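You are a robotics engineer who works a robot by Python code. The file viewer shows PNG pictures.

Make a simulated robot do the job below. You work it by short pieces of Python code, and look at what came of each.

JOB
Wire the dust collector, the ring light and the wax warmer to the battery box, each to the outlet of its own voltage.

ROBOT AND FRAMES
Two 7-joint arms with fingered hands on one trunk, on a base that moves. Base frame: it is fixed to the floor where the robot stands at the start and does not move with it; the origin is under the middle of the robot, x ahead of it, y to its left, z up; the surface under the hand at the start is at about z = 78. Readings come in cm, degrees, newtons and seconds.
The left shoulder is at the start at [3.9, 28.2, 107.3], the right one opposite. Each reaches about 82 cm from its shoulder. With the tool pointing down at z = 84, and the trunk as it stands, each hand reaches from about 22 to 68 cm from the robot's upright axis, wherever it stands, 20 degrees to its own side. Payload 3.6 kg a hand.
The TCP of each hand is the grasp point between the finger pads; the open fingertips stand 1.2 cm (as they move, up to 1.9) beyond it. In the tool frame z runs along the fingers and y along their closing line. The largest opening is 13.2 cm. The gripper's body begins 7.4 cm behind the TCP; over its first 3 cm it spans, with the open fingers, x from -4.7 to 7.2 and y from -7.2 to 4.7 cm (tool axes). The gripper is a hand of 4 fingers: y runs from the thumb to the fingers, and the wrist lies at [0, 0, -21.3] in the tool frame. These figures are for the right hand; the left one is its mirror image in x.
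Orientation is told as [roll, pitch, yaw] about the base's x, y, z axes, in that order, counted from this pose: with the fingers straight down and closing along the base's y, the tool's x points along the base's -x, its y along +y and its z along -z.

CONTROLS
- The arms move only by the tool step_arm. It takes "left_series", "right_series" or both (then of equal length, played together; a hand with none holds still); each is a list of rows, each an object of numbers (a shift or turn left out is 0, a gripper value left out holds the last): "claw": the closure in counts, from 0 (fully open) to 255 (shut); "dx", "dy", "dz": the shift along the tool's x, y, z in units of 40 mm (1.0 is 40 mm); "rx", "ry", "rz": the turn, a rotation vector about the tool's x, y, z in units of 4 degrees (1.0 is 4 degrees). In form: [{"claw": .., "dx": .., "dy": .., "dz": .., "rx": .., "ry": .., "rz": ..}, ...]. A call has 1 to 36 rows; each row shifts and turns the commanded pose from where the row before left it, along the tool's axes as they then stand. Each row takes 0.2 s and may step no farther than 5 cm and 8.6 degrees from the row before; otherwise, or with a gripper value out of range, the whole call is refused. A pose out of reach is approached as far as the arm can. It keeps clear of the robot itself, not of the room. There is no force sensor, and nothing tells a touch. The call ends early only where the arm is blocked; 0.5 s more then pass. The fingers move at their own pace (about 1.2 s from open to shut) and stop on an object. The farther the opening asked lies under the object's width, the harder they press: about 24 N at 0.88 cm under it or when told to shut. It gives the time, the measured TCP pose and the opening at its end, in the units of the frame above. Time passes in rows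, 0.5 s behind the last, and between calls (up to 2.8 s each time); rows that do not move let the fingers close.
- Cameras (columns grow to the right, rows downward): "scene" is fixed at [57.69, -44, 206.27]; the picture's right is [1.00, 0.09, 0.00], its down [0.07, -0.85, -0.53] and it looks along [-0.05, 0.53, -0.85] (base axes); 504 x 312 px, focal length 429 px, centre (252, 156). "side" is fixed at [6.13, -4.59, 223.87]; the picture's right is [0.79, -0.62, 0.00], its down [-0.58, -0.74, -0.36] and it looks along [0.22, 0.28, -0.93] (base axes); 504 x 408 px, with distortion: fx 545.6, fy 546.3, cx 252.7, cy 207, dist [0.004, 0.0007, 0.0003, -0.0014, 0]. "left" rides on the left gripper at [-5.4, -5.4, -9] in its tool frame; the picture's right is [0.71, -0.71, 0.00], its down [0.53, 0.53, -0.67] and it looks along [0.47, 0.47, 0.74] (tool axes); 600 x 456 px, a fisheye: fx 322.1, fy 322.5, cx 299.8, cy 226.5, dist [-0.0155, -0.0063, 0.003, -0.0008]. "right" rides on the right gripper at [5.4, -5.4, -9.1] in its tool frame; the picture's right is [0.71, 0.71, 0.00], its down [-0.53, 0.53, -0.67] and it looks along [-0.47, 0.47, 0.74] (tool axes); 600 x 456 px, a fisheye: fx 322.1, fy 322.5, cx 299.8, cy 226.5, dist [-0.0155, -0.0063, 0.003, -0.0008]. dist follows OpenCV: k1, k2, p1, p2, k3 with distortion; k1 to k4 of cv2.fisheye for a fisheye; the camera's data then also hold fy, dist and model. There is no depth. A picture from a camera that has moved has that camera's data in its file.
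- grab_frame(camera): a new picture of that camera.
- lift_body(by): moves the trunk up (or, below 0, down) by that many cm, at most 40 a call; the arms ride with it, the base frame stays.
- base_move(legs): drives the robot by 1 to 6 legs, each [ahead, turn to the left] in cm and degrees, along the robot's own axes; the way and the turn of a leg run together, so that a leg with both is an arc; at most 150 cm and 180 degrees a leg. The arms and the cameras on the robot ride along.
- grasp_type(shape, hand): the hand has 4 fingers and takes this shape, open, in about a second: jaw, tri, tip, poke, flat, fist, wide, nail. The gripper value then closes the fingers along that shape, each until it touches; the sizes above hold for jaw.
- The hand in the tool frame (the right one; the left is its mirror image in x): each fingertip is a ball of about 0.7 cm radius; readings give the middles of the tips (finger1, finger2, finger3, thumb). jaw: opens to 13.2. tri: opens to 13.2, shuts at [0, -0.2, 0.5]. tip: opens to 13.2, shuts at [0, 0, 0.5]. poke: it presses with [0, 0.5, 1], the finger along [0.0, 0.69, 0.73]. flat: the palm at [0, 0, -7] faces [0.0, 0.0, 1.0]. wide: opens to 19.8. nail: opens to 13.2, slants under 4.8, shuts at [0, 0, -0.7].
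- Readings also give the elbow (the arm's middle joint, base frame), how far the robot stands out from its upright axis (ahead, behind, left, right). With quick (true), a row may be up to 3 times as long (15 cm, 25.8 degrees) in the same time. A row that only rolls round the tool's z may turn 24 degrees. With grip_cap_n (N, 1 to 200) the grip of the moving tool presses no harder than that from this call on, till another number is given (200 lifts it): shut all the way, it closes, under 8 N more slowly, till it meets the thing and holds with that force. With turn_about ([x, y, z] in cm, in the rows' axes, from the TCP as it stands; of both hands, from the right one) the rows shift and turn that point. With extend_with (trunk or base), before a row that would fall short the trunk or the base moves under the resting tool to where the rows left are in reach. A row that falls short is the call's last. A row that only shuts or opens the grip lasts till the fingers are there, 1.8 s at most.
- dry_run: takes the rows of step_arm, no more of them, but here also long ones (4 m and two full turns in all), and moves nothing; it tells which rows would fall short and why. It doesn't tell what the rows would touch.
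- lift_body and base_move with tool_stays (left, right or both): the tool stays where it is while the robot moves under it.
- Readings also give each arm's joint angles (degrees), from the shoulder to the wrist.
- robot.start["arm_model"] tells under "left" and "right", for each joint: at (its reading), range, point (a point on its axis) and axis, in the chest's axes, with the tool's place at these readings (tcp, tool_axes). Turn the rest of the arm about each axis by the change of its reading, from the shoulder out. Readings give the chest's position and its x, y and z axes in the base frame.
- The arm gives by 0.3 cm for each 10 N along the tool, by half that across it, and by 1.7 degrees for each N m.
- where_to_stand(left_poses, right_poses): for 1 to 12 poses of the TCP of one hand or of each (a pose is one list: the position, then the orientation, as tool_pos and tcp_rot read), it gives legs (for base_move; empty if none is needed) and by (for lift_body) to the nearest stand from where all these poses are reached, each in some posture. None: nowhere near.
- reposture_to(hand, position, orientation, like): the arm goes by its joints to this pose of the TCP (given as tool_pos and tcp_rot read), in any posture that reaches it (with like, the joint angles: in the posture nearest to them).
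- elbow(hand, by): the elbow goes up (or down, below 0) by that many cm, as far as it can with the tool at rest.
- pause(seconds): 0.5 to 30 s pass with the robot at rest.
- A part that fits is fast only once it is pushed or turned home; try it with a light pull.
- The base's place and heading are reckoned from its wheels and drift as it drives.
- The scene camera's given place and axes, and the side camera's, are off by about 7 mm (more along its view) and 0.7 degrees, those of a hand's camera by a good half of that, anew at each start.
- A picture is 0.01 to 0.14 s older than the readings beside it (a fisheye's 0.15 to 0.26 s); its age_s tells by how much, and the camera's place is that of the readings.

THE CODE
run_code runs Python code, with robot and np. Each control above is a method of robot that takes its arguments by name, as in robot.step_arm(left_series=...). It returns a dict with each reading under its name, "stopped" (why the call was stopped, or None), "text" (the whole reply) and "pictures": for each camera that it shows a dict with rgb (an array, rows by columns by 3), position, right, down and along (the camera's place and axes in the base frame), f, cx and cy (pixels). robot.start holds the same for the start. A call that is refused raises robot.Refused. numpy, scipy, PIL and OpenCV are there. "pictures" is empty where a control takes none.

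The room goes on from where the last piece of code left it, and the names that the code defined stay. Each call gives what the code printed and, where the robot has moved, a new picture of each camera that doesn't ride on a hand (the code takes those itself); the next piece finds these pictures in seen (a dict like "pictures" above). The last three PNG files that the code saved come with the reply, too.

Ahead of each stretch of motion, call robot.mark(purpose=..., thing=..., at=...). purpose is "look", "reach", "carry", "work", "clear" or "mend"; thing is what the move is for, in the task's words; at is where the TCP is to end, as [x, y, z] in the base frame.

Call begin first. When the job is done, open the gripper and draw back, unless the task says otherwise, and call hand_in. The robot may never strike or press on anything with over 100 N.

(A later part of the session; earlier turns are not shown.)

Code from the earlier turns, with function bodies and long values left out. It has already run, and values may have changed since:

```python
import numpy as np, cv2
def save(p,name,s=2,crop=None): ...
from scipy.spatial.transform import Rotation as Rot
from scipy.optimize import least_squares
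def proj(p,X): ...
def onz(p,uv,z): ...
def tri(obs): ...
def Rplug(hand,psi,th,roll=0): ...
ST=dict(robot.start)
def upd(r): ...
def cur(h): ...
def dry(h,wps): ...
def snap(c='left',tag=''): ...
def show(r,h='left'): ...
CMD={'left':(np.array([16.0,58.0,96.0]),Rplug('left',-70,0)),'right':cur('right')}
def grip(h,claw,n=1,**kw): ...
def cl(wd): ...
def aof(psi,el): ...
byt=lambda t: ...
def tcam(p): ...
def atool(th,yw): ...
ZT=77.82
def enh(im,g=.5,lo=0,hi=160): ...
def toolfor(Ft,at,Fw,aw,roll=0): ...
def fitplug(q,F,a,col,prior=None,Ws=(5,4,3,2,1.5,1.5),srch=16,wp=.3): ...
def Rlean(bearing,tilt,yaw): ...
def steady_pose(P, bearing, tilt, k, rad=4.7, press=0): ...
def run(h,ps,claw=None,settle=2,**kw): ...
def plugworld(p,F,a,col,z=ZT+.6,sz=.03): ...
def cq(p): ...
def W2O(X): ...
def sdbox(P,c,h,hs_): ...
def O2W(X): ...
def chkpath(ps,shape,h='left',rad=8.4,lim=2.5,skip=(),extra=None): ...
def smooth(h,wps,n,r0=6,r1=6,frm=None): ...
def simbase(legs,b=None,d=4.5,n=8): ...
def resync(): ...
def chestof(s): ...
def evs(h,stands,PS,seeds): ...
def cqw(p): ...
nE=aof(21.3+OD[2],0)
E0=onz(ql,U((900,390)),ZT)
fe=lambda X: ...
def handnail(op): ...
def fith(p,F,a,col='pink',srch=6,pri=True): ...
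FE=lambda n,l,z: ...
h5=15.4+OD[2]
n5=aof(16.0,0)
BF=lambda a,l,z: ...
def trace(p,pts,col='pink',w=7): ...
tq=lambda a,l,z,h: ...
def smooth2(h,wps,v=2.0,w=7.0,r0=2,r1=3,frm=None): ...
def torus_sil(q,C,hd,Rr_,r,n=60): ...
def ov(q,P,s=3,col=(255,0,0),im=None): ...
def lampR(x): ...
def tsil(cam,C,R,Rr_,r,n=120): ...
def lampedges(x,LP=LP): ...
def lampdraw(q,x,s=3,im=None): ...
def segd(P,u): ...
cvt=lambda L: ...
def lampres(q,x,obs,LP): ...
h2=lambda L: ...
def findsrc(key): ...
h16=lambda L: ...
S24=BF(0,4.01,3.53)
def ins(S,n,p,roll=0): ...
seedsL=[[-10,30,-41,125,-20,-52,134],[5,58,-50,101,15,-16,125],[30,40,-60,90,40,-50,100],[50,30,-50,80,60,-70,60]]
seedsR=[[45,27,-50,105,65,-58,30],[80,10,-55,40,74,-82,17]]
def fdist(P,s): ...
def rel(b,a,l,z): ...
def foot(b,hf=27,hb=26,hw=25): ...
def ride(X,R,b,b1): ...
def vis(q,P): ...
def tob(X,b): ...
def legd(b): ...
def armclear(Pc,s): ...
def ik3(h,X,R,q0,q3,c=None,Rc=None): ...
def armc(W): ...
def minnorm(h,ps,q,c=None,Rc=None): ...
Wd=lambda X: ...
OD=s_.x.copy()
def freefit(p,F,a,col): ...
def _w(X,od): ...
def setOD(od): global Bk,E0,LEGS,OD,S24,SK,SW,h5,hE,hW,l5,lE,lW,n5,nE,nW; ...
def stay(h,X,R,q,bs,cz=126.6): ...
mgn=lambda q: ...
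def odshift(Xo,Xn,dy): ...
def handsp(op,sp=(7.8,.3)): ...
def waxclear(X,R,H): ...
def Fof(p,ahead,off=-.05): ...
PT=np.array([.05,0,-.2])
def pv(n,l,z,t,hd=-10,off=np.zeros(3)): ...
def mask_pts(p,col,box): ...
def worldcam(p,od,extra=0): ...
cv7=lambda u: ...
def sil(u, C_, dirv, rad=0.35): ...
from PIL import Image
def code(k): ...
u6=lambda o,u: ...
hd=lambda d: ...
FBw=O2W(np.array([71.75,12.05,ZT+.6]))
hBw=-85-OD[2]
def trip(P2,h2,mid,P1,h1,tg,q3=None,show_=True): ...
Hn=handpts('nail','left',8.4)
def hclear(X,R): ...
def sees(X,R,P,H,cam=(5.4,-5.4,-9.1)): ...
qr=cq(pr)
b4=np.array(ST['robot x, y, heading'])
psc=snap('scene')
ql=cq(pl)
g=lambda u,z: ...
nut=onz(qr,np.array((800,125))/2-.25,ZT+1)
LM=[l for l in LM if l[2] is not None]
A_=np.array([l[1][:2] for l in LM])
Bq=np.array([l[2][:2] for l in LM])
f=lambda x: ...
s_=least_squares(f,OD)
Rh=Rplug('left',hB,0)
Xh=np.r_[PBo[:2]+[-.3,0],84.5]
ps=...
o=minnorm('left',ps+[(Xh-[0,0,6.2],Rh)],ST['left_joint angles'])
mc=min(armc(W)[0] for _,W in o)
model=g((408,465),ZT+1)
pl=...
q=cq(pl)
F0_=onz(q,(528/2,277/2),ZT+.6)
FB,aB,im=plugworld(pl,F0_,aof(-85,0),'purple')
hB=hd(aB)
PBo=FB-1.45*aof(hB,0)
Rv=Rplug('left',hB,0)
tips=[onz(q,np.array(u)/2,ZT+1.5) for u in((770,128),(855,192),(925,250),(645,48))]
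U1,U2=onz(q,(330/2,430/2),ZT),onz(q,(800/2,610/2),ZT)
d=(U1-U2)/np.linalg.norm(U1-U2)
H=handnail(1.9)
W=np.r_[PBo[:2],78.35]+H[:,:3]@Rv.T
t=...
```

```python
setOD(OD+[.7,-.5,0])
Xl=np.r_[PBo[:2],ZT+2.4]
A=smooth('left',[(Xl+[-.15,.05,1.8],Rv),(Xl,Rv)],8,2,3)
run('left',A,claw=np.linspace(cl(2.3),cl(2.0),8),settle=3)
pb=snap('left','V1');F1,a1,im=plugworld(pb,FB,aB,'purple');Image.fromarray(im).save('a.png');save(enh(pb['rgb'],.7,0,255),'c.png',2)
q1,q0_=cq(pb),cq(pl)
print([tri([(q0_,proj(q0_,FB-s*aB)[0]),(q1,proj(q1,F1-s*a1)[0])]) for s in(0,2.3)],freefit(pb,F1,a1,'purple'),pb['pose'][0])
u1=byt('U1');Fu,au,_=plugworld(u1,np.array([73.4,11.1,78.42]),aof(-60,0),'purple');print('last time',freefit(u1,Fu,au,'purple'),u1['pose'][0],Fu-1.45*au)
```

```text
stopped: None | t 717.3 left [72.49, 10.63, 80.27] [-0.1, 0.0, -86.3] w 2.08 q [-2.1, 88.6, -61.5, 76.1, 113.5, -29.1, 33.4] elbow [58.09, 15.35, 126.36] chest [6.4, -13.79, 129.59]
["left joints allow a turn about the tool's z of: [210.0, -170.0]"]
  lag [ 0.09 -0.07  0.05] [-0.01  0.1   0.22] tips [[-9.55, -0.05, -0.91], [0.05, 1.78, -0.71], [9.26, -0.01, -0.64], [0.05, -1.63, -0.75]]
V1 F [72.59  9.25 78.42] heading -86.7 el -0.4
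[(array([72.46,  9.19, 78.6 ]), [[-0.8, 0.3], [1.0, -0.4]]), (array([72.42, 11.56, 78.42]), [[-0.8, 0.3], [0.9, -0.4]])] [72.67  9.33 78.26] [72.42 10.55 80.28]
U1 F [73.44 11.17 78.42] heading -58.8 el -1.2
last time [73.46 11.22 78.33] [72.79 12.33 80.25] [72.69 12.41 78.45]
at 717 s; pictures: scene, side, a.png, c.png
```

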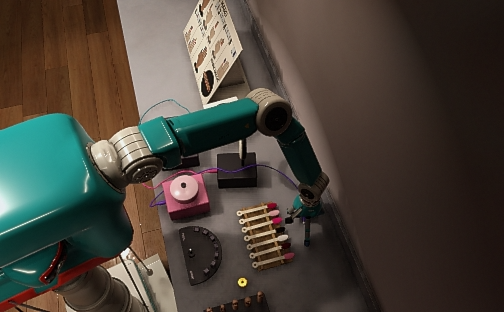

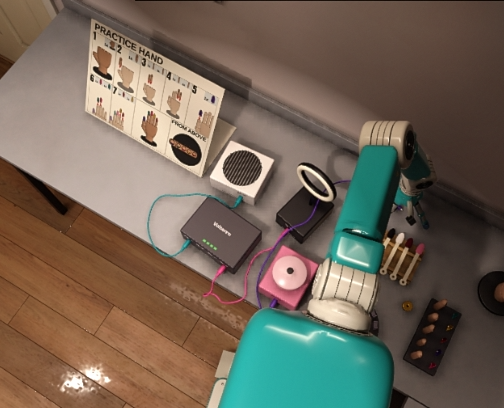

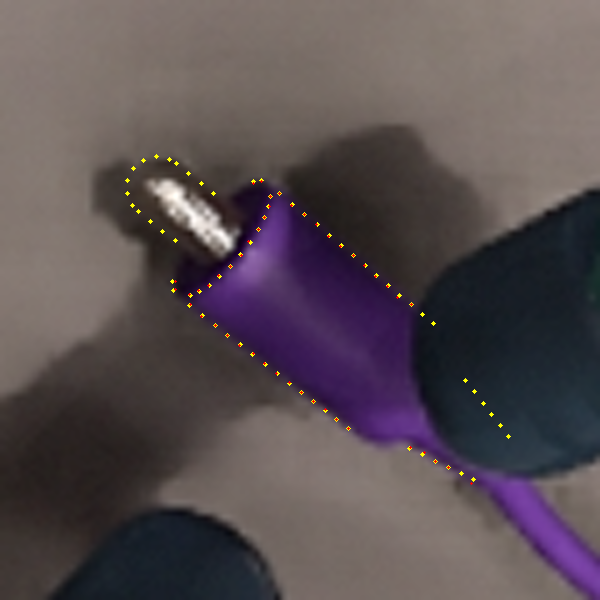

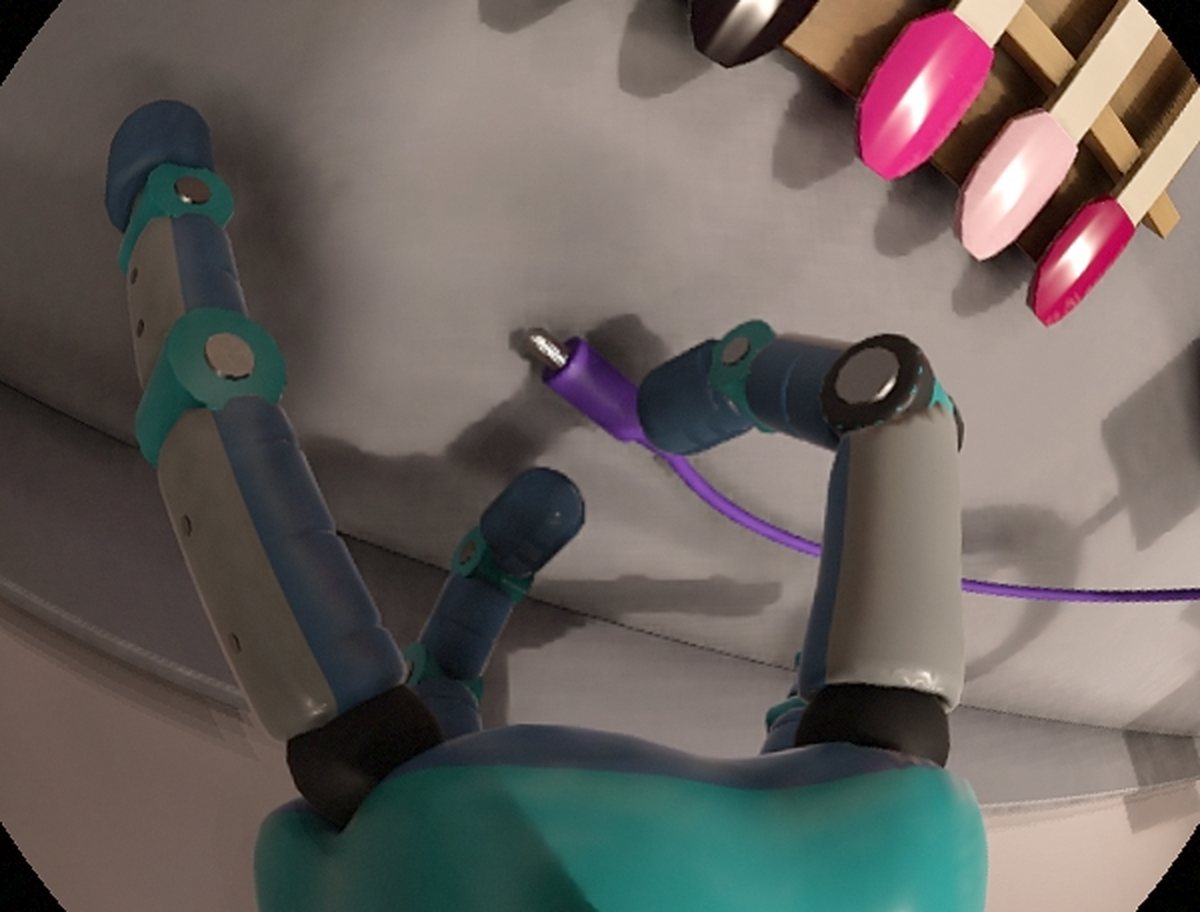

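```python
hB=-86.7;Rv=Rplug('left',hB,0);P_=F1-1.45*aof(hB,0)
X=np.r_[(CMD['left'][0]+P_-pb['pose'][0])[:2],78.26];print(X)
run('left',[(X+[0,0,1.3],Rv),(X+[0,0,.65],Rv),(X+[0,0,.2],Rv),(X,Rv)],claw=[cl(1.9)]*4,settle=2)
grip('left',255,n=4,grip_cap_n=5)
pc=snap('left','V closed');Ft,at,im=fith(pc,np.array([0,0,-.25])+1.45*atool(0,0),atool(0,0),'purple',srch=6);Image.fromarray(im).save('a.png');save(enh(pc['rgb'],.6,0,255),'c.png',2)
for t in('U reseat','U up','U c2','U edge','U low'): fith(byt(t),np.array([0,0,-.25])+1.45*atool(0,0),atool(0,0),'purple',srch=6)
```

```text
[72.49 10.86 78.26]
stopped: None | t 718.7 left [72.62, 10.72, 78.31] [-0.1, 0.0, -86.3] w 2.0 q [-1.8, 84.7, -61.2, 71.5, 113.3, -29.6, 31.4] elbow [58.18, 15.23, 124.14] chest [6.4, -13.79, 129.59]
["left joints allow a turn about the tool's z of: [200.0, -170.0]"]
  lag [ 0.13 -0.14  0.05] [-0.01  0.1   0.4 ] tips [[-9.55, -0.05, -0.91], [0.05, 1.78, -0.71], [9.17, 0.0, -0.6], [-0.09, -1.44, -0.73]]
stopped: None | t 720.9 left [72.56, 10.58, 78.47] [0.0, -0.2, -86.6] w 0.55 q [-2.0, 84.9, -60.9, 71.8, 113.6, -29.4, 31.0] elbow [57.88, 15.62, 124.17] chest [6.38, -13.8, 129.59]
["left joints allow a turn about the tool's z of: [200.0, -170.0]"]
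[[-8.54, 0.02, -0.15], [0.05, 1.13, -0.59], [8.85, 0.03, -0.28], [0.04, -0.83, -0.58]]
V closed F [-1.49  0.18 -0.08] pitch 0.8 yaw 1.9 offset 0.20 ahead 1.50 y 0.13 width 0.56 score 46
U reseat F [-1.47 -0.06 -0.29] pitch -0.2 yaw 0.0 offset 0.02 ahead 1.47 y -0.06 width 0.72 score 38
U up F [-1.46 -0.03 -0.37] pitch -6.2 yaw -0.2 offset 0.08 ahead 1.46 y -0.02 width 0.69 score 45
U c2 F [-1.93 -0.09 -0.4 ] pitch -6.0 yaw 0.3 offset 0.10 ahead 1.93 y -0.09 width 0.58 score 24
U edge F [-1.87  0.   -0.26] pitch -4.7 yaw 0.6 offset 0.20 ahead 1.86 y -0.01 width 0.74 score 34
U low F [-1.9  -0.04 -0.18] pitch -1.0 yaw 0.8 offset 0.15 ahead 1.90 y -0.06 width 0.65 score 37
at 721 s; pictures: scene, side, a.png, c.png
```

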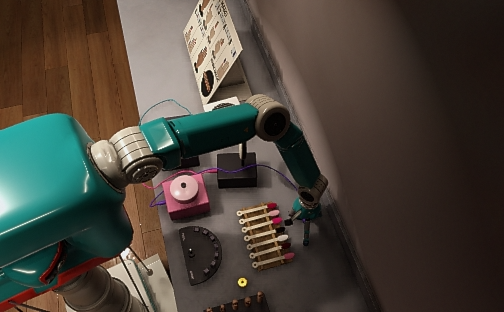

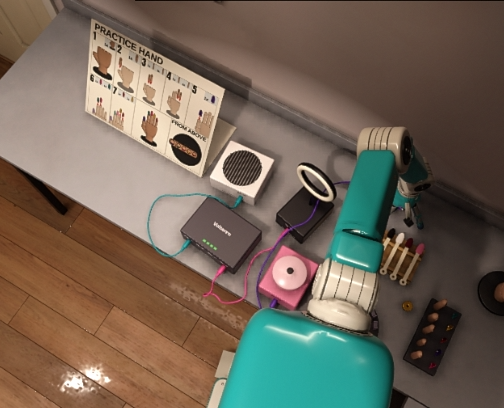

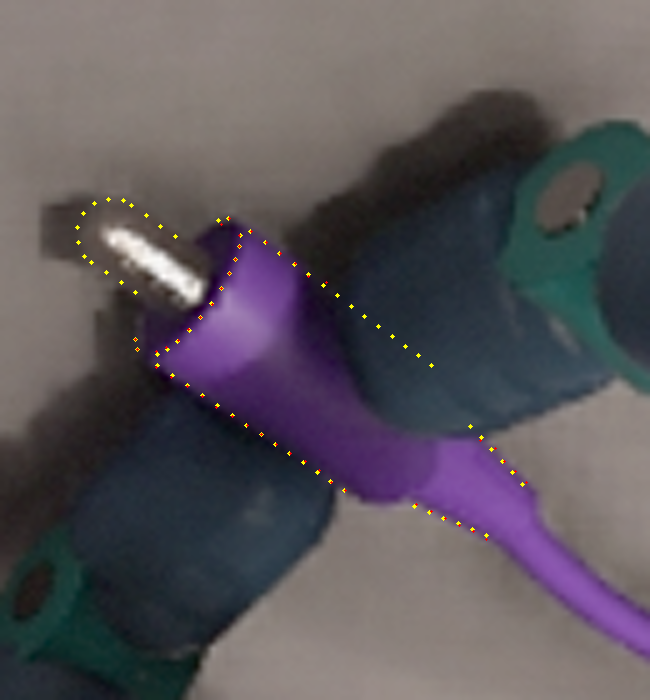

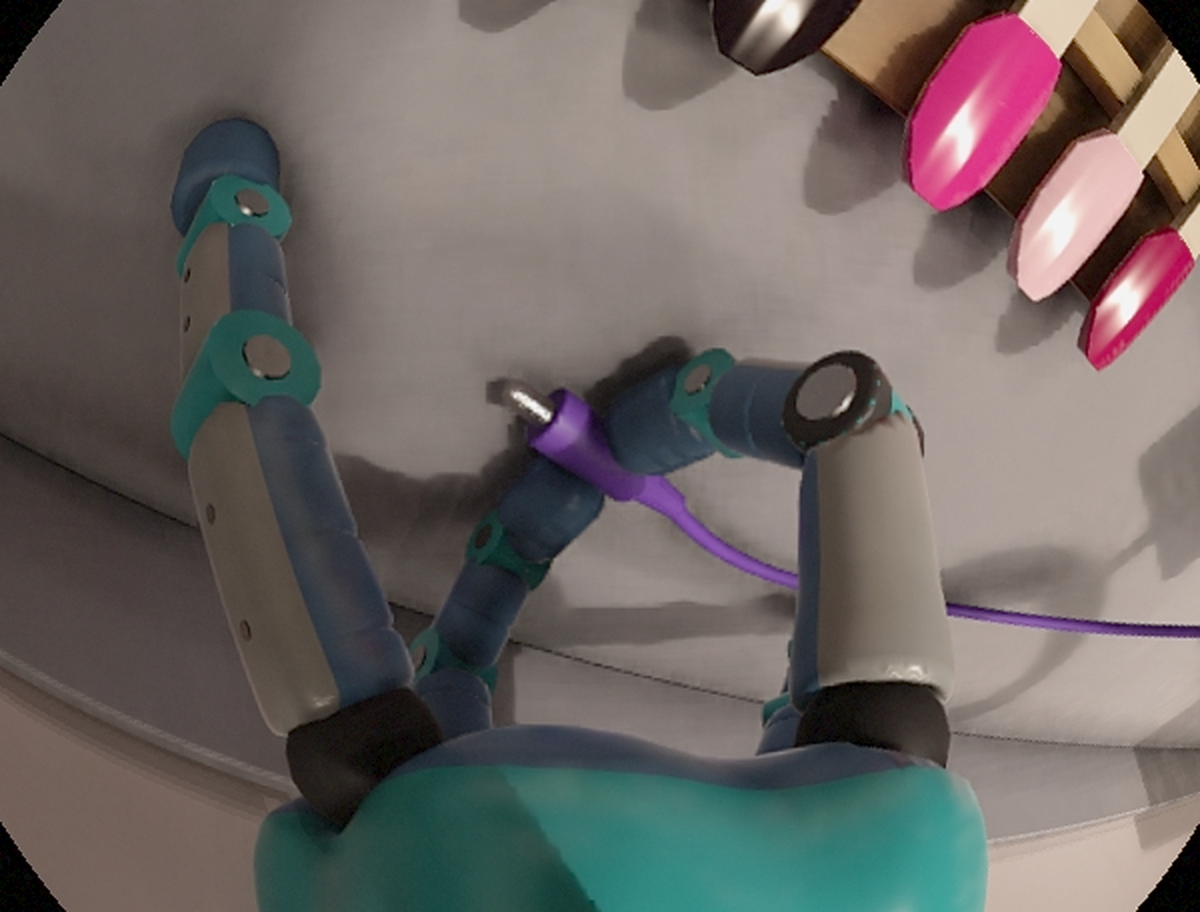

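```python
ims=[]
for t in('V closed','U reseat','G closed'):
    p=byt(t);im=np.array(Image.fromarray(enh(p['rgb'],.5,0,255)).crop((240,165,360,285)).resize((600,600),Image.BICUBIC))
    for v in range(0,600,100): cv2.line(im,(v,0),(v,600),(255,255,0),1);cv2.line(im,(0,v),(600,v),(255,255,0),1)
    ims.append(im)
    for y0 in(-.03,.05,.13):
        F_,a_,E,_=fitplug(tcam(p),np.array([-1.47,0,-.2]),atool(0,0),'pink' if t[0]=='G' else 'purple',lambda F,a:[((F-1.45*a)[1]-y0)/.01,np.degrees(a[1])/1.5]*3,srch=6);print(t,y0,F_,np.degrees(a_[1:]))
    F_,a_,E,_=fitplug(tcam(p),np.array([-1.47,0,-.2]),atool(0,0),'pink' if t[0]=='G' else 'purple',lambda F,a:[np.degrees(a[2])/1.],srch=6);print(' free',F_,np.degrees(a_[1:]))
Image.fromarray(np.hstack(ims)).save('a.png')
```

```text
V closed -0.03 [-1.65 -0.01 -0.35] [ 0.98 -0.54]
V closed 0.05 [-1.58  0.08 -0.22] [ 1.38 -0.07]
V closed 0.13 [-1.53  0.15 -0.12] [ 0.71 -0.56]
 free [-1.57  0.09 -0.22] [1.99 0.42]
U reseat -0.03 [-1.45 -0.03 -0.25] [ 0.07 -0.17]
U reseat 0.05 [-1.37  0.06 -0.12] [0.41 0.24]
U reseat 0.13 [-1.3   0.14 -0.01] [0.56 0.39]
 free [-1.53 -0.13 -0.39] [-0.08 -0.23]
G closed -0.03 [-1.65 -0.03  0.01] [0.15 5.35]
G closed 0.05 [-1.59  0.05  0.14] [0.11 5.47]
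G closed 0.13 [-1.53  0.13  0.28] [0.08 5.56]
 free [-1.74 -0.1  -0.12] [-1.04  2.86]
at 721 s; pictures: a.png
```

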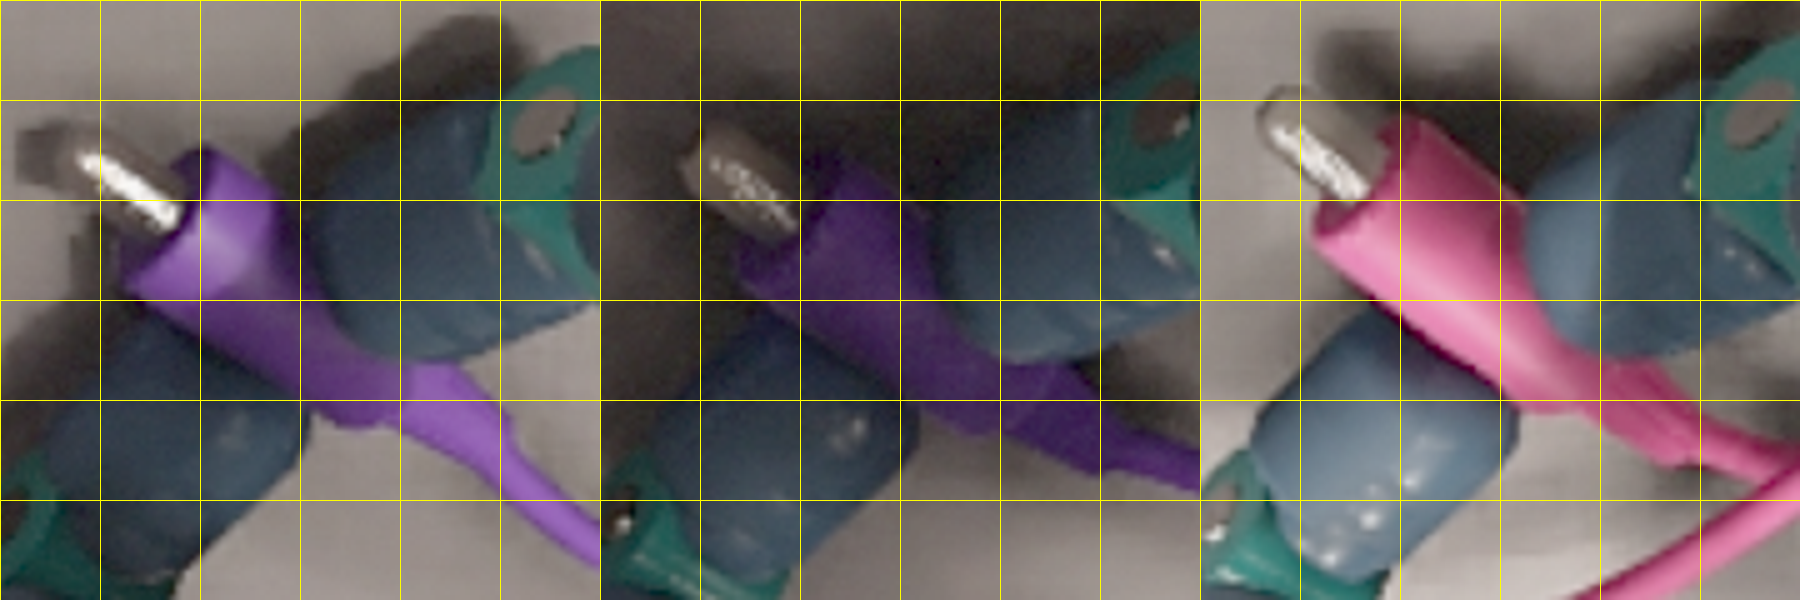

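```python
Ft,at=np.array([-1.58,.06,-.22]),atool(0,0)
def pb_(n,l,z,t,hd_=0,off=np.zeros(3)): R=Rplug('left',h5+hd_,t);return (BF(n,l,z)-R@PT-off,R)
print(BF(0,0,0),BF(0,0,6.9),h5,fe(BF(0,4,0)))
PLb=[pb_(2.05,4.5,7.7,30),pb_(2.05,4.5,7.7,60),toolfor(*Fof(52,1.5),S24-2.5*n5,n5),toolfor(*Fof(52,1.5),S24,n5)]
for X,R in PLb[:2]+[pb_(2.05,4.5,7.7,t) for t in (45,55,65)]+PLb[2:]+[toolfor(*Fof(p,1.5),S24,n5) for p in(40,45,60)]:
    for sp in((8.6,-.2),(7.5,.4)):
        H=handsp(.8,sp);W=X+H[:,:3]@R.T;r_=H[:,3];m=np.abs(H[:,0])>2
        box=sdbox(W,BF(6.35,6,3.45),h5,np.array([6.35,8.8,3.45]))-r_;n=-(W-E0)@nE;z=np.abs(W[:,2]-(ZT-1.3))-1.3;sl=np.where((n>0)&(z>0),np.hypot(n,z),np.maximum(n,z))-r_
        print('tilt %.0f'%np.degrees(np.arccos(-R[2,2])),sp,'box %.2f (spare %.2f) slab %.2f'%(box.min(),box[m].min(),sl.min()),end=' | ')
    print()
PRb=[steady_pose(BF(7,3,6.9),106,50,0,rad=.6),(BF(7.5,2,7.7),Rlean(100,35,-122))]
stands=[tuple(FE(n_,l_,0)[:2])+(hE+bh,cz) for n_ in(-40,-36,-32) for l_ in(-60,-55,-50) for bh in(-5,3,10,17) for cz in(115,121)]
mg,Q,P=evs('left',stands,PLb,seedsL);mr,Qr,Pr=evs('right',stands,PRb,seedsR+[[67,27,-56,83,64,-77,133]])
rows=[]
for i,s in enumerate(stands):
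    fd=fdist(P[i],s);rows.append((min(mg[i].min(),mr[i].max(),(fd.min()-18)*4),fe(np.r_[s[:2],0])[:2],round(s[2]-hE),s[3],mg[i].round(0),fd.round(0),mr[i].round(0),round(legd(np.array(s[:3])),1)))
rows.sort(key=lambda r:-r[0])
for r_ in rows[:24]: print(round(r_[0],1),*r_[1:])
```

```text
[22.79 25.93 77.82] [22.79 25.93 84.72] 15.88837920623722 [  4.8 -27.2   0. ]
tilt 30 (8.6, -0.2) box 0.58 (spare 4.39) slab 2.71 | tilt 30 (7.5, 0.4) box 0.58 (spare 3.32) slab 2.72 | 
tilt 60 (8.6, -0.2) box 0.40 (spare 1.49) slab -0.44 | tilt 60 (7.5, 0.4) box 0.40 (spare 0.42) slab 0.21 | 
tilt 45 (8.6, -0.2) box 0.50 (spare 3.26) slab 0.91 | tilt 45 (7.5, 0.4) box 0.50 (spare 2.05) slab 1.27 | 
tilt 55 (8.6, -0.2) box 0.44 (spare 2.11) slab -0.04 | tilt 55 (7.5, 0.4) box 0.44 (spare 0.99) slab 0.51 | 
tilt 65 (8.6, -0.2) box 0.37 (spare 0.82) slab -0.79 | tilt 65 (7.5, 0.4) box -0.19 (spare -0.19) slab -0.05 | 
tilt 52 (8.6, -0.2) box 2.56 (spare 2.56) slab 3.04 | tilt 52 (7.5, 0.4) box 1.32 (spare 1.32) slab 2.46 | 
tilt 52 (8.6, -0.2) box 1.13 (spare 2.56) slab 1.26 | tilt 52 (7.5, 0.4) box 1.13 (spare 1.32) slab 0.01 | 
tilt 40 (8.6, -0.2) box 1.07 (spare 1.29) slab 2.41 | tilt 40 (7.5, 0.4) box 0.12 (spare 0.12) slab 1.19 | 
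tilt 45 (8.6, -0.2) box 1.10 (spare 1.85) slab 1.90 | tilt 45 (7.5, 0.4) box 0.65 (spare 0.65) slab 0.70 | 
tilt 60 (8.6, -0.2) box 1.16 (spare 3.17) slab 0.76 | tilt 60 (7.5, 0.4) box 1.16 (spare 1.99) slab -0.28 | 
36.7 [-40. -50.] 17 121 [40. 41. 37. 41.] [56. 49. 47. 48.] [45. 39.] 14.6
35.0 [-40. -55.] 17 121 [45. 42. 37. 41.] [60. 54. 53. 54.] [35. 30.] 16.1
31.0 [-40. -50.] 10 121 [36. 36. 31. 35.] [56. 49. 47. 48.] [33. 29.] 15.7
29.9 [-36. -50.] 17 121 [36. 34. 30. 34.] [49. 43. 42. 43.] [48. 38.] 10.8
29.8 [-36. -55.] 17 121 [39. 34. 30. 34.] [54. 49. 48. 49.] [38. 31.] 12.3
27.8 [-40. -60.] 17 115 [42. 34. 28. 32.] [65. 61. 60. 60.] [30. 24.] 17.6
27.1 [-36. -60.] 17 121 [40. 36. 31. 35.] [59. 56. 55. 55.] [27. 21.] 13.7
26.4 [-40. -50.] 17 115 [35. 32. 26. 31.] [56. 50. 48. 49.] [50. 42.] 14.6
26.3 [-40. -55.] 17 115 [39. 32. 26. 31.] [60. 55. 53. 54.] [41. 35.] 16.1
25.5 [-32. -60.] 17 121 [31. 29. 25. 29.] [54. 51. 50. 51.] [29. 23.] 9.9
24.9 [-36. -50.] 10 121 [32. 29. 25. 29.] [50. 43. 42. 43.] [37. 32.] 11.8
24.8 [-36. -55.] 10 121 [31. 28. 25. 28.] [55. 50. 48. 49.] [27. 22.] 12.6
23.9 [-32. -50.] 17 121 [31. 27. 24. 28.] [43. 38. 36. 37.] [48. 36.] 7.0
23.9 [-32. -55.] 17 121 [30. 27. 24. 27.] [48. 44. 43. 43.] [39. 30.] 8.5
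20.9 [-36. -60.] 17 115 [33. 26. 21. 25.] [59. 56. 55. 55.] [34. 27.] 13.7
20.5 [-40. -50.] 10 115 [30. 26. 21. 25.] [57. 50. 48. 49.] [39. 35.] 15.7
20.5 [-40. -60.] 17 121 [49. 43. 38. 43.] [65. 60. 59. 60.] [21. 11.] 17.6
20.5 [-36. -50.] 3 121 [25. 23. 20. 24.] [50. 43. 41. 42.] [26. 22.] 12.1
20.3 [-40. -55.] 10 115 [33. 26. 20. 25.] [61. 56. 54. 55.] [29. 24.] 16.6
20.0 [-40. -55.] 10 121 [40. 35. 31. 35.] [61. 54. 53. 54.] [20. 14.] 16.6
19.6 [-32. -50.] 10 121 [24. 22. 20. 23.] [43. 38. 36. 37.] [39. 31.] 7.8
19.5 [-32. -55.] 10 121 [23. 22. 19. 23.] [48. 45. 43. 44.] [30. 24.] 8.7
19.4 [-36. -50.] 17 115 [30. 25. 19. 24.] [49. 44. 42. 43.] [52. 38.] 10.8
19.3 [-36. -55.] 17 115 [32. 24. 19. 24.] [54. 50. 48. 49.] [43. 34.] 12.3
at 721 s; pictures: none, as the robot has not moved
```

```python
X0,R0=CMD['left'];P1=W2O([55,7,96.5]);R1=Rplug('left',-48,0)
ps=smooth('left',[(X0+[-.1,.4,4],R0),(W2O([67,10,91.5]),Rplug('left',-70,0)),(P1,R1)],26,6,6)
o=minnorm('left',ps,ST['left_joint angles']);q=o[-1][0];print('carry1',q.round(0),min(armc(W)[0] for _,W in o),min(mgn(x) for x,_ in o));chkpath(ps[6:],'nail',lim=8)
def solve(b,T,x0=(-3,20,-3,25),sh=1.):
    tgt=np.r_[FE(T[0],T[1],0)[:2],T[2]]
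    v=least_squares(lambda v:np.r_[simbase([[v[0],v[1]],[v[2],v[3]]],b=b)[-1]-tgt,.02*(v[1]-v[3])],x0).x;return v,simbase([[v[0],v[1]],[v[2],v[3]]],b=b)
v1,bs1=solve(b4,(-31,-58,-8));o=stay('left',P1,R1,q,bs1,129.6);q=o[-1][0];print('stage1',v1.round(1),round(min(legd(b) for b in bs1),1),q.round(0),min(armc(x[1])[0] for x in o),min(mgn(x[0]) for x in o))
P2=W2O([31.5,22,96]);R2=Rplug('left',-2,0);cc,Rcc=chestof(tuple(bs1[-1])+(129.6,))
p2=smooth('left',[(W2O([42,12,96.5]),Rplug('left',-25,0)),(P2,R2)],20,5,6,frm=(P1,R1));o=minnorm('left',p2,q,cc,Rcc);q=o[-1][0];print('carry2',q.round(0),min(armc(W)[0] for _,W in o),min(mgn(x) for x,_ in o));chkpath(p2,'nail',lim=8)
v2,bs2=solve(bs1[-1],(-38,-55,hE+15));o=stay('left',P2,R2,q,bs2,129.6);q=o[-1][0];print('stage2',v2.round(1),round(min(legd(b) for b in bs2),1),q.round(0),min(mgn(x[0]) for x in o))
cc,Rcc=chestof(tuple(bs2[-1])+(121.6,));p3=smooth('left',[pb_(1.5,4,11,28,-3),pb_(2.05,4.5,7.7,30),pb_(2.05,4.5,7.7,55),pb_(-3,4.3,7.5,50),PLb[2],PLb[3]],30,frm=(P2-[0,0,8],R2));o=minnorm('left',p3,q,cc,Rcc)
for q_,W in o[4::5]: print(q_.round(0),tob(W[3],bs2[-1]),W[3][2].round(0))
print(dry('left',ps)[:100])
```

```text
carry1 [ -3. 125. -66. 137.  58. -19. 146.] 11.6 6.64035132347405
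clear {'rack': (3.76, 0), 'wall': (2.32, 0), 'table': (6.07, 0), 'ring': (5.66, 14)}
stage1 [-7.1 24.   0.7 24. ] 4.5 [ 57.  40. -53.  78.  67. -90.  92.] 9.4 8.84325296574832
carry2 [ 15.  77. -37. 135.  65. -83. 152.] 10.7 8.864920838702574
clear {'ring': (5.98, 7), 'pot': (7.32, 19), 'knob': (6.05, 13)}
stage2 [-18.   21.8  10.5  21.8] 6.1 [ 68.   9. -59.  60.  62. -90. 109.] 15.513791960605602
[ 64.  19. -58.  76.  60. -91. 116.] [32.9 30.1] 110.0
[ 55.  34. -53.  99.  54. -87. 125.] [30.1 39.4] 109.0
[ 43.  40. -53. 105.  39. -73. 131.] [25.1 43.7] 105.0
[ 26.  43. -53. 115.   6. -55. 143.] [17.3 46.7] 101.0
[ 18.  42. -54. 112.  -3. -48. 146.] [13.3 46.8] 99.0
[ 21.  40. -54. 108.  -1. -48. 145.] [15.2 45.6] 99.0
every row is in reach
left fingertips at the last pose, as now bent (base frame): [[60.9, -1.4, 96.3
at 721 s; pictures: scene, side
```

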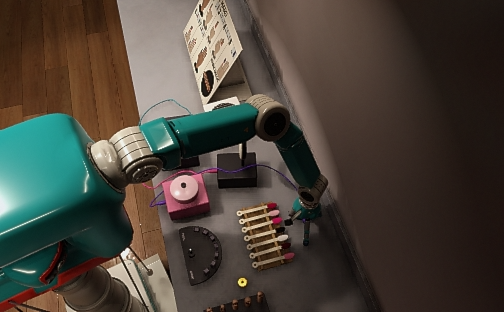

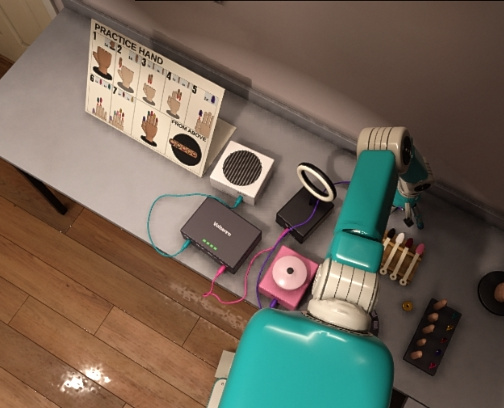

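```python
robot.mark(purpose='carry',thing='purple plug to the battery box',at=[float(v) for v in pb_(2.05,4.5,7.7,30)[0]])
run('left',ps,settle=2)
pc=snap('left','V up');Ft,at,im=fith(pc,Ft,at,'purple',srch=6);Image.fromarray(im).save('a.png');save(enh(pc['rgb'],.6,0,255),'c.png',1.6)
psc=snap('scene');save(psc,'b.png',6,(170,100,340,250))
```

```text
stopped: None | t 727.0 left [55.39, 4.55, 96.4] [0.2, 0.0, -48.3] w 0.54 q [-1.6, 125.7, -67.8, 138.0, 57.6, -19.3, 146.0] elbow [54.69, 12.94, 145.63] chest [6.56, -13.91, 129.4]
["left joints allow a turn about the tool's z of: [360.0, -30.0]"]
  lag [ 0.1  -0.16 -0.1 ] [ 0.13 -0.15 -0.3 ] tips [[-8.0, 0.0, 0.17], [0.05, 1.13, -0.59], [8.74, 0.02, -0.2], [0.04, -0.83, -0.58]]
V up F [-1.48  0.16 -0.13] pitch -2.8 yaw 0.5 offset 0.24 ahead 1.47 y 0.15 width 0.56 score 46
at 727 s; pictures: scene, side, a.png, c.png, b.png
```

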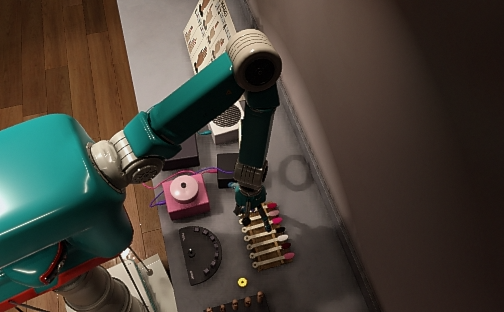

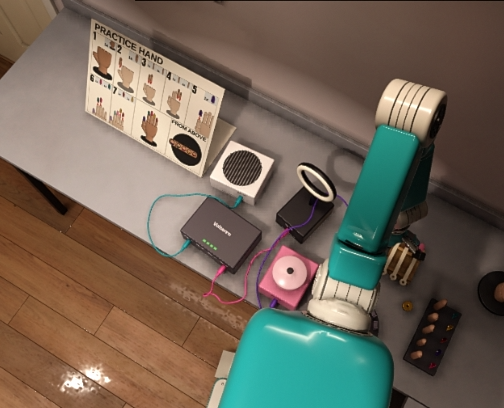

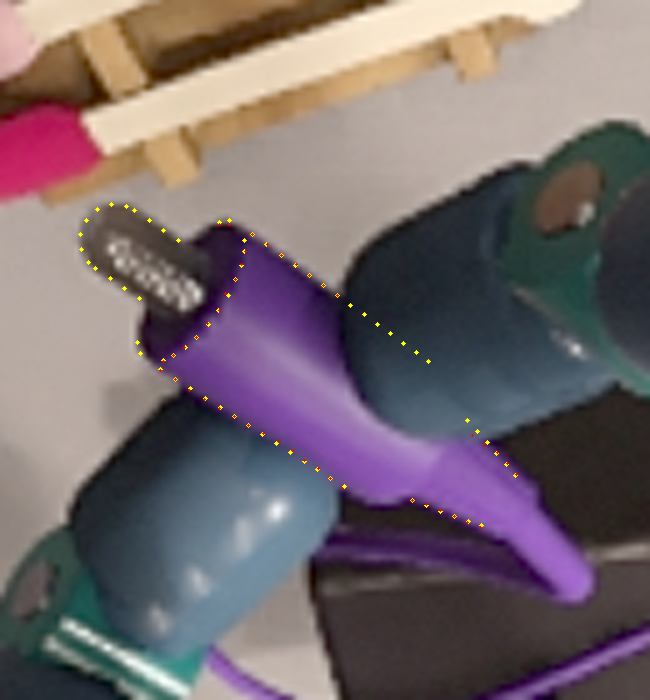

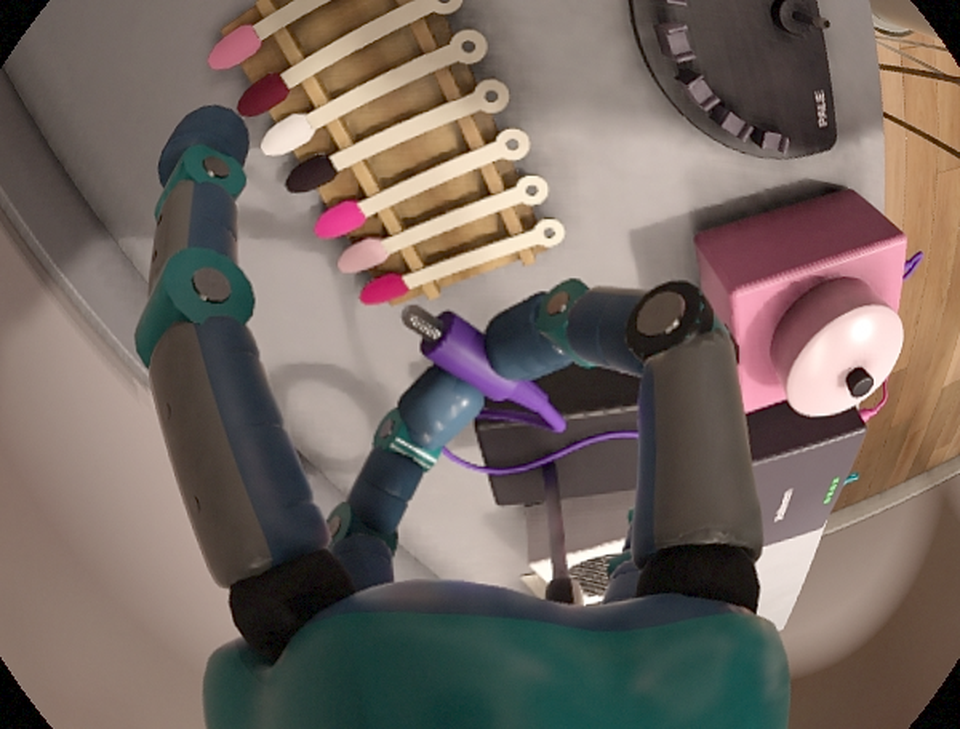

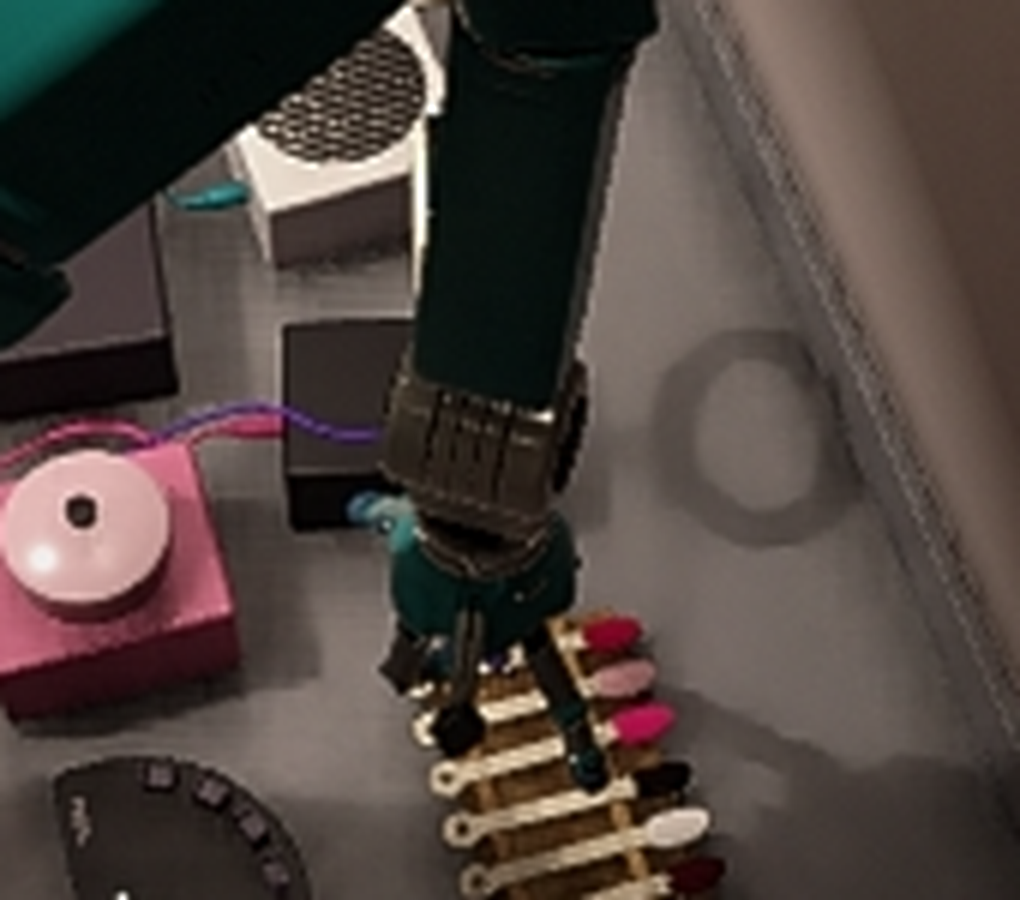

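```python
lg1=[[-9.5,24],[-1,24]];bs=simbase(lg1,b=b4);o2=stay('left',*CMD['left'],ST['left_joint angles'],bs,129.5);print(o2[-1][0].round(0),min(armc(W)[0] for _,W,_ in o2),bs[-1],fe(np.r_[bs[-1][:2],0]),min(legd(b) for b in bs))
Xo,Ro=cur('left')
r=upd(robot.base_move(legs=lg1,tool_stays='left'));show(r,'left');b5=np.array(ST['robot x, y, heading']);resync()
Xn,Rn=cur('left');odshift(Xo,Xn,Rot.from_matrix(Rn@Ro.T).as_rotvec(degrees=True)[2]);print(b5,fe(np.r_[b5[:2],0]),legd(b5),ST['right_tool_pos'])
pc=snap('left','V st1');F_,a_,im=fith(pc,Ft,at,'purple',srch=6);save(enh(pc['rgb'],.6,0,255),'c.png',1.6)
psc=snap('scene');save(psc,'b.png',6,(170,100,340,250));psd=snap('side');save(psd,'a.png',5,(220,130,420,300))
```

```text
[ 62.  34. -55.  65.  67. -88.  88.] 9.5 [-3.29 -9.91 -8.06] [-33.2 -54.7 -77.8] 5.3859518528276045
stopped: None | t 735.2 left [55.18, 5.74, 96.41] [0.0, 0.0, -46.8] w 0.51 q [58.4, 38.9, -55.2, 73.2, 68.3, -88.7, 91.8] elbow [33.89, 25.77, 119.66] chest [-1.49, -10.72, 129.39]
OD [-1.12 -1.68  2.1 ]
[ -1.99 -10.7   -8.3 ] [-32.3 -55.6 -77.8] 4.9806861876288115 [31.54, -38.9, 104.6]
V st1 F [-1.49  0.15 -0.06] pitch -2.2 yaw 0.1 offset 0.29 ahead 1.48 y 0.14 width 0.56 score 43
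at 735 s; pictures: scene, side, c.png, b.png, a.png
```

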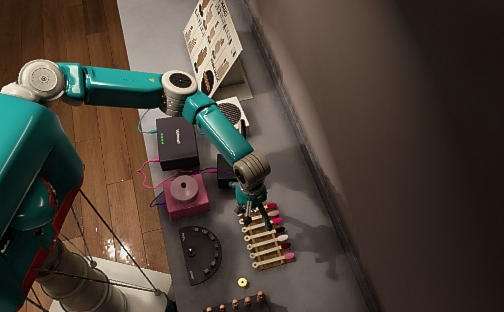

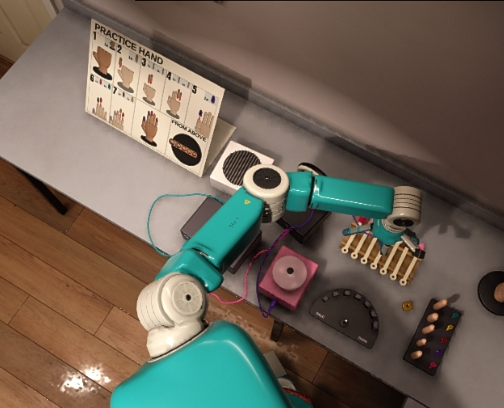

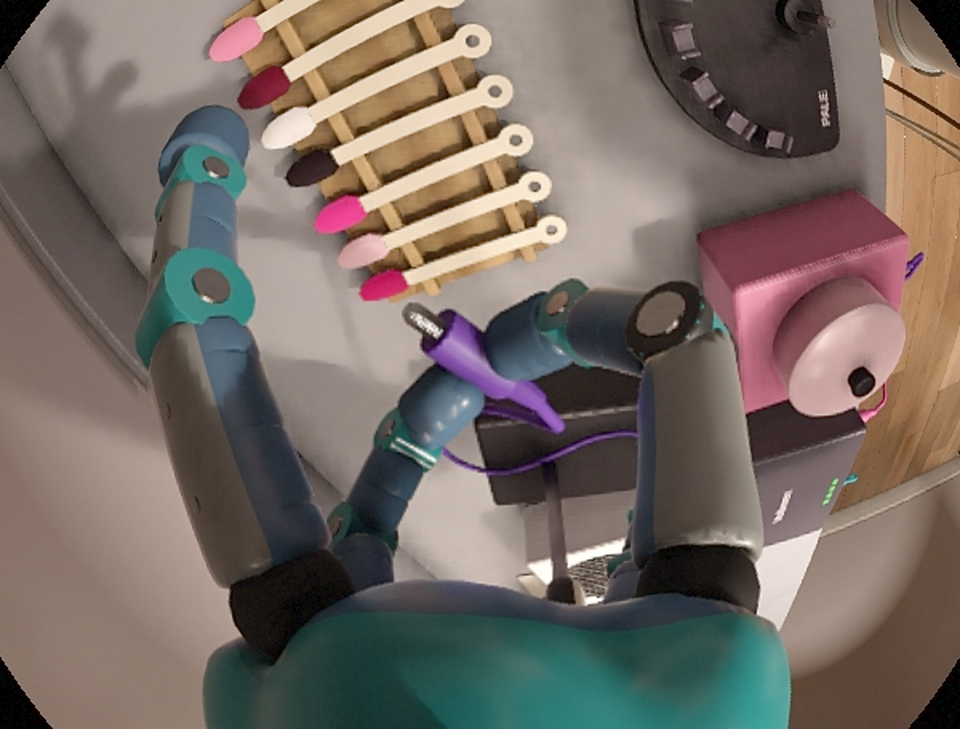

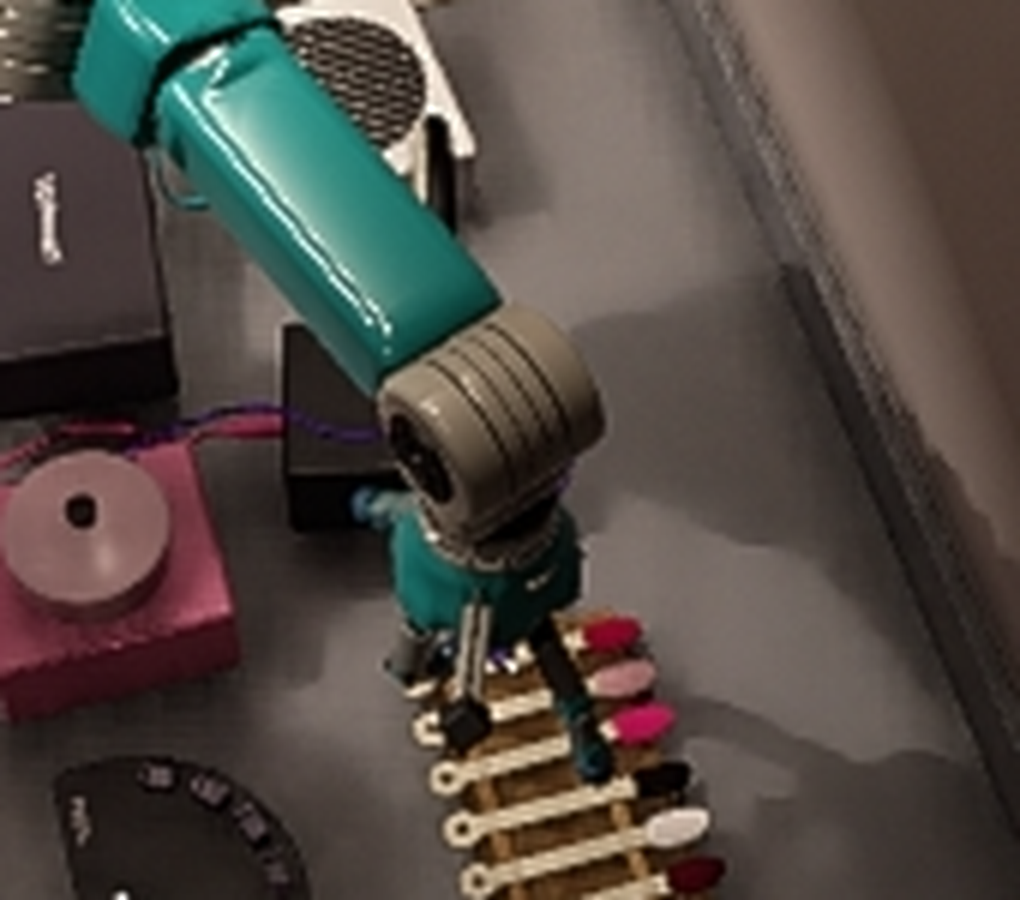

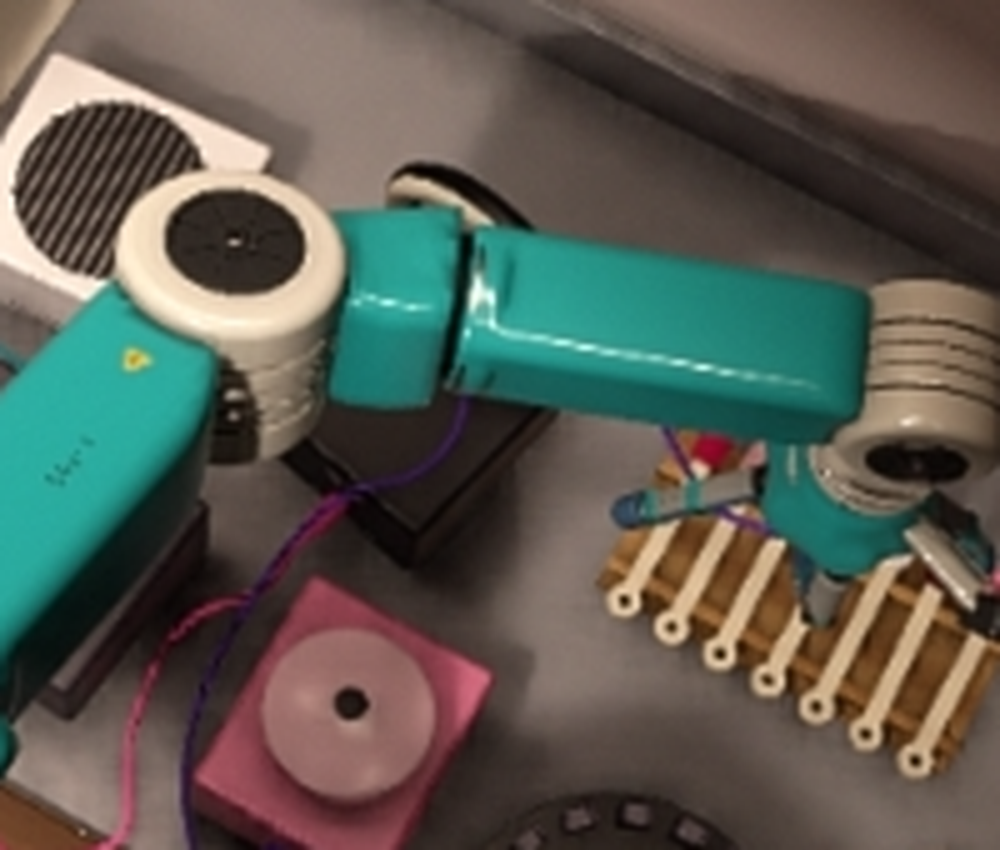

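```python
P2=W2O([31.5,22.5,96]);R2=Rplug('left',-1,0)
p2=smooth('left',[(W2O([42.5,12.5,96.5]),Rplug('left',-24,0)),(P2,R2)],22,5,7);o=minnorm('left',p2,ST['left_joint angles']);q=o[-1][0];print('carry2',q.round(0),min(armc(W)[0] for _,W in o),min(mgn(x) for x,_ in o));cc=chkpath(p2,'nail',lim=8)
for lg2 in ([[-7,22],[-2,22]],[[-8,22],[0,22]]):
    bs=simbase(lg2,b=b5);o=stay('left',P2,R2,q,bs,129.5);print(lg2,fe(np.r_[bs[-1][:2],0]),bs[-1][2]-hE,min(legd(b) for b in bs),o[-1][0].round(0))
t=dry('left',p2);print(t[:60]);assert t.startswith('every') and min(v[0] for v in cc.values())>4
run('left',p2,settle=2)
pc=snap('left','V c2');F_,a_,im=fith(pc,Ft,at,'purple',srch=6);save(enh(pc['rgb'],.6,0,255),'c.png',2)
psc=snap('scene');save(psc,'b.png',6,(130,100,320,250));psd=snap('side');save(psd,'a.png',5,(190,140,400,320))
```

```text
carry2 [ 18.  78. -40. 134.  66. -82. 154.] 10.8 10.126119012076884
clear {'ring': (5.39, 7), 'pot': (7.32, 21), 'knob': (6.15, 15)}
[[-7, 22], [-2, 22]] [-41.4 -56.6 -77.8] 13.620001523122198 5.977544259186666 [ 71.   9. -60.  48.  65. -86. 101.]
[[-8, 22], [0, 22]] [-40.3 -56.2 -77.8] 13.620001523122198 6.086630279370949 [ 70.  10. -60.  53.  64. -88. 104.]
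every row is in reach
left fingertips at the last pose, as n
stopped: None | t 740.2 left [30.96, 20.51, 95.89] [-0.1, 0.0, -1.2] w 0.51 q [17.4, 77.1, -39.4, 133.9, 65.8, -82.3, 153.8] elbow [16.68, 44.91, 122.25] chest [-1.52, -10.73, 129.41]
["left joints allow a turn about the tool's z of: [330.0, -30.0]"]
  lag [-0.07 -0.01 -0.11] [-0.1  0.  -0.2] tips [[-8.0, 0.0, 0.17], [0.05, 1.13, -0.59], [8.74, 0.02, -0.2], [0.04, -0.83, -0.58]]
V c2 F [-1.49  0.21  0.06] pitch 1.2 yaw 1.9 offset 0.33 ahead 1.51 y 0.16 width 0.56 score 38
at 740 s; pictures: scene, side, c.png, b.png, a.png
```

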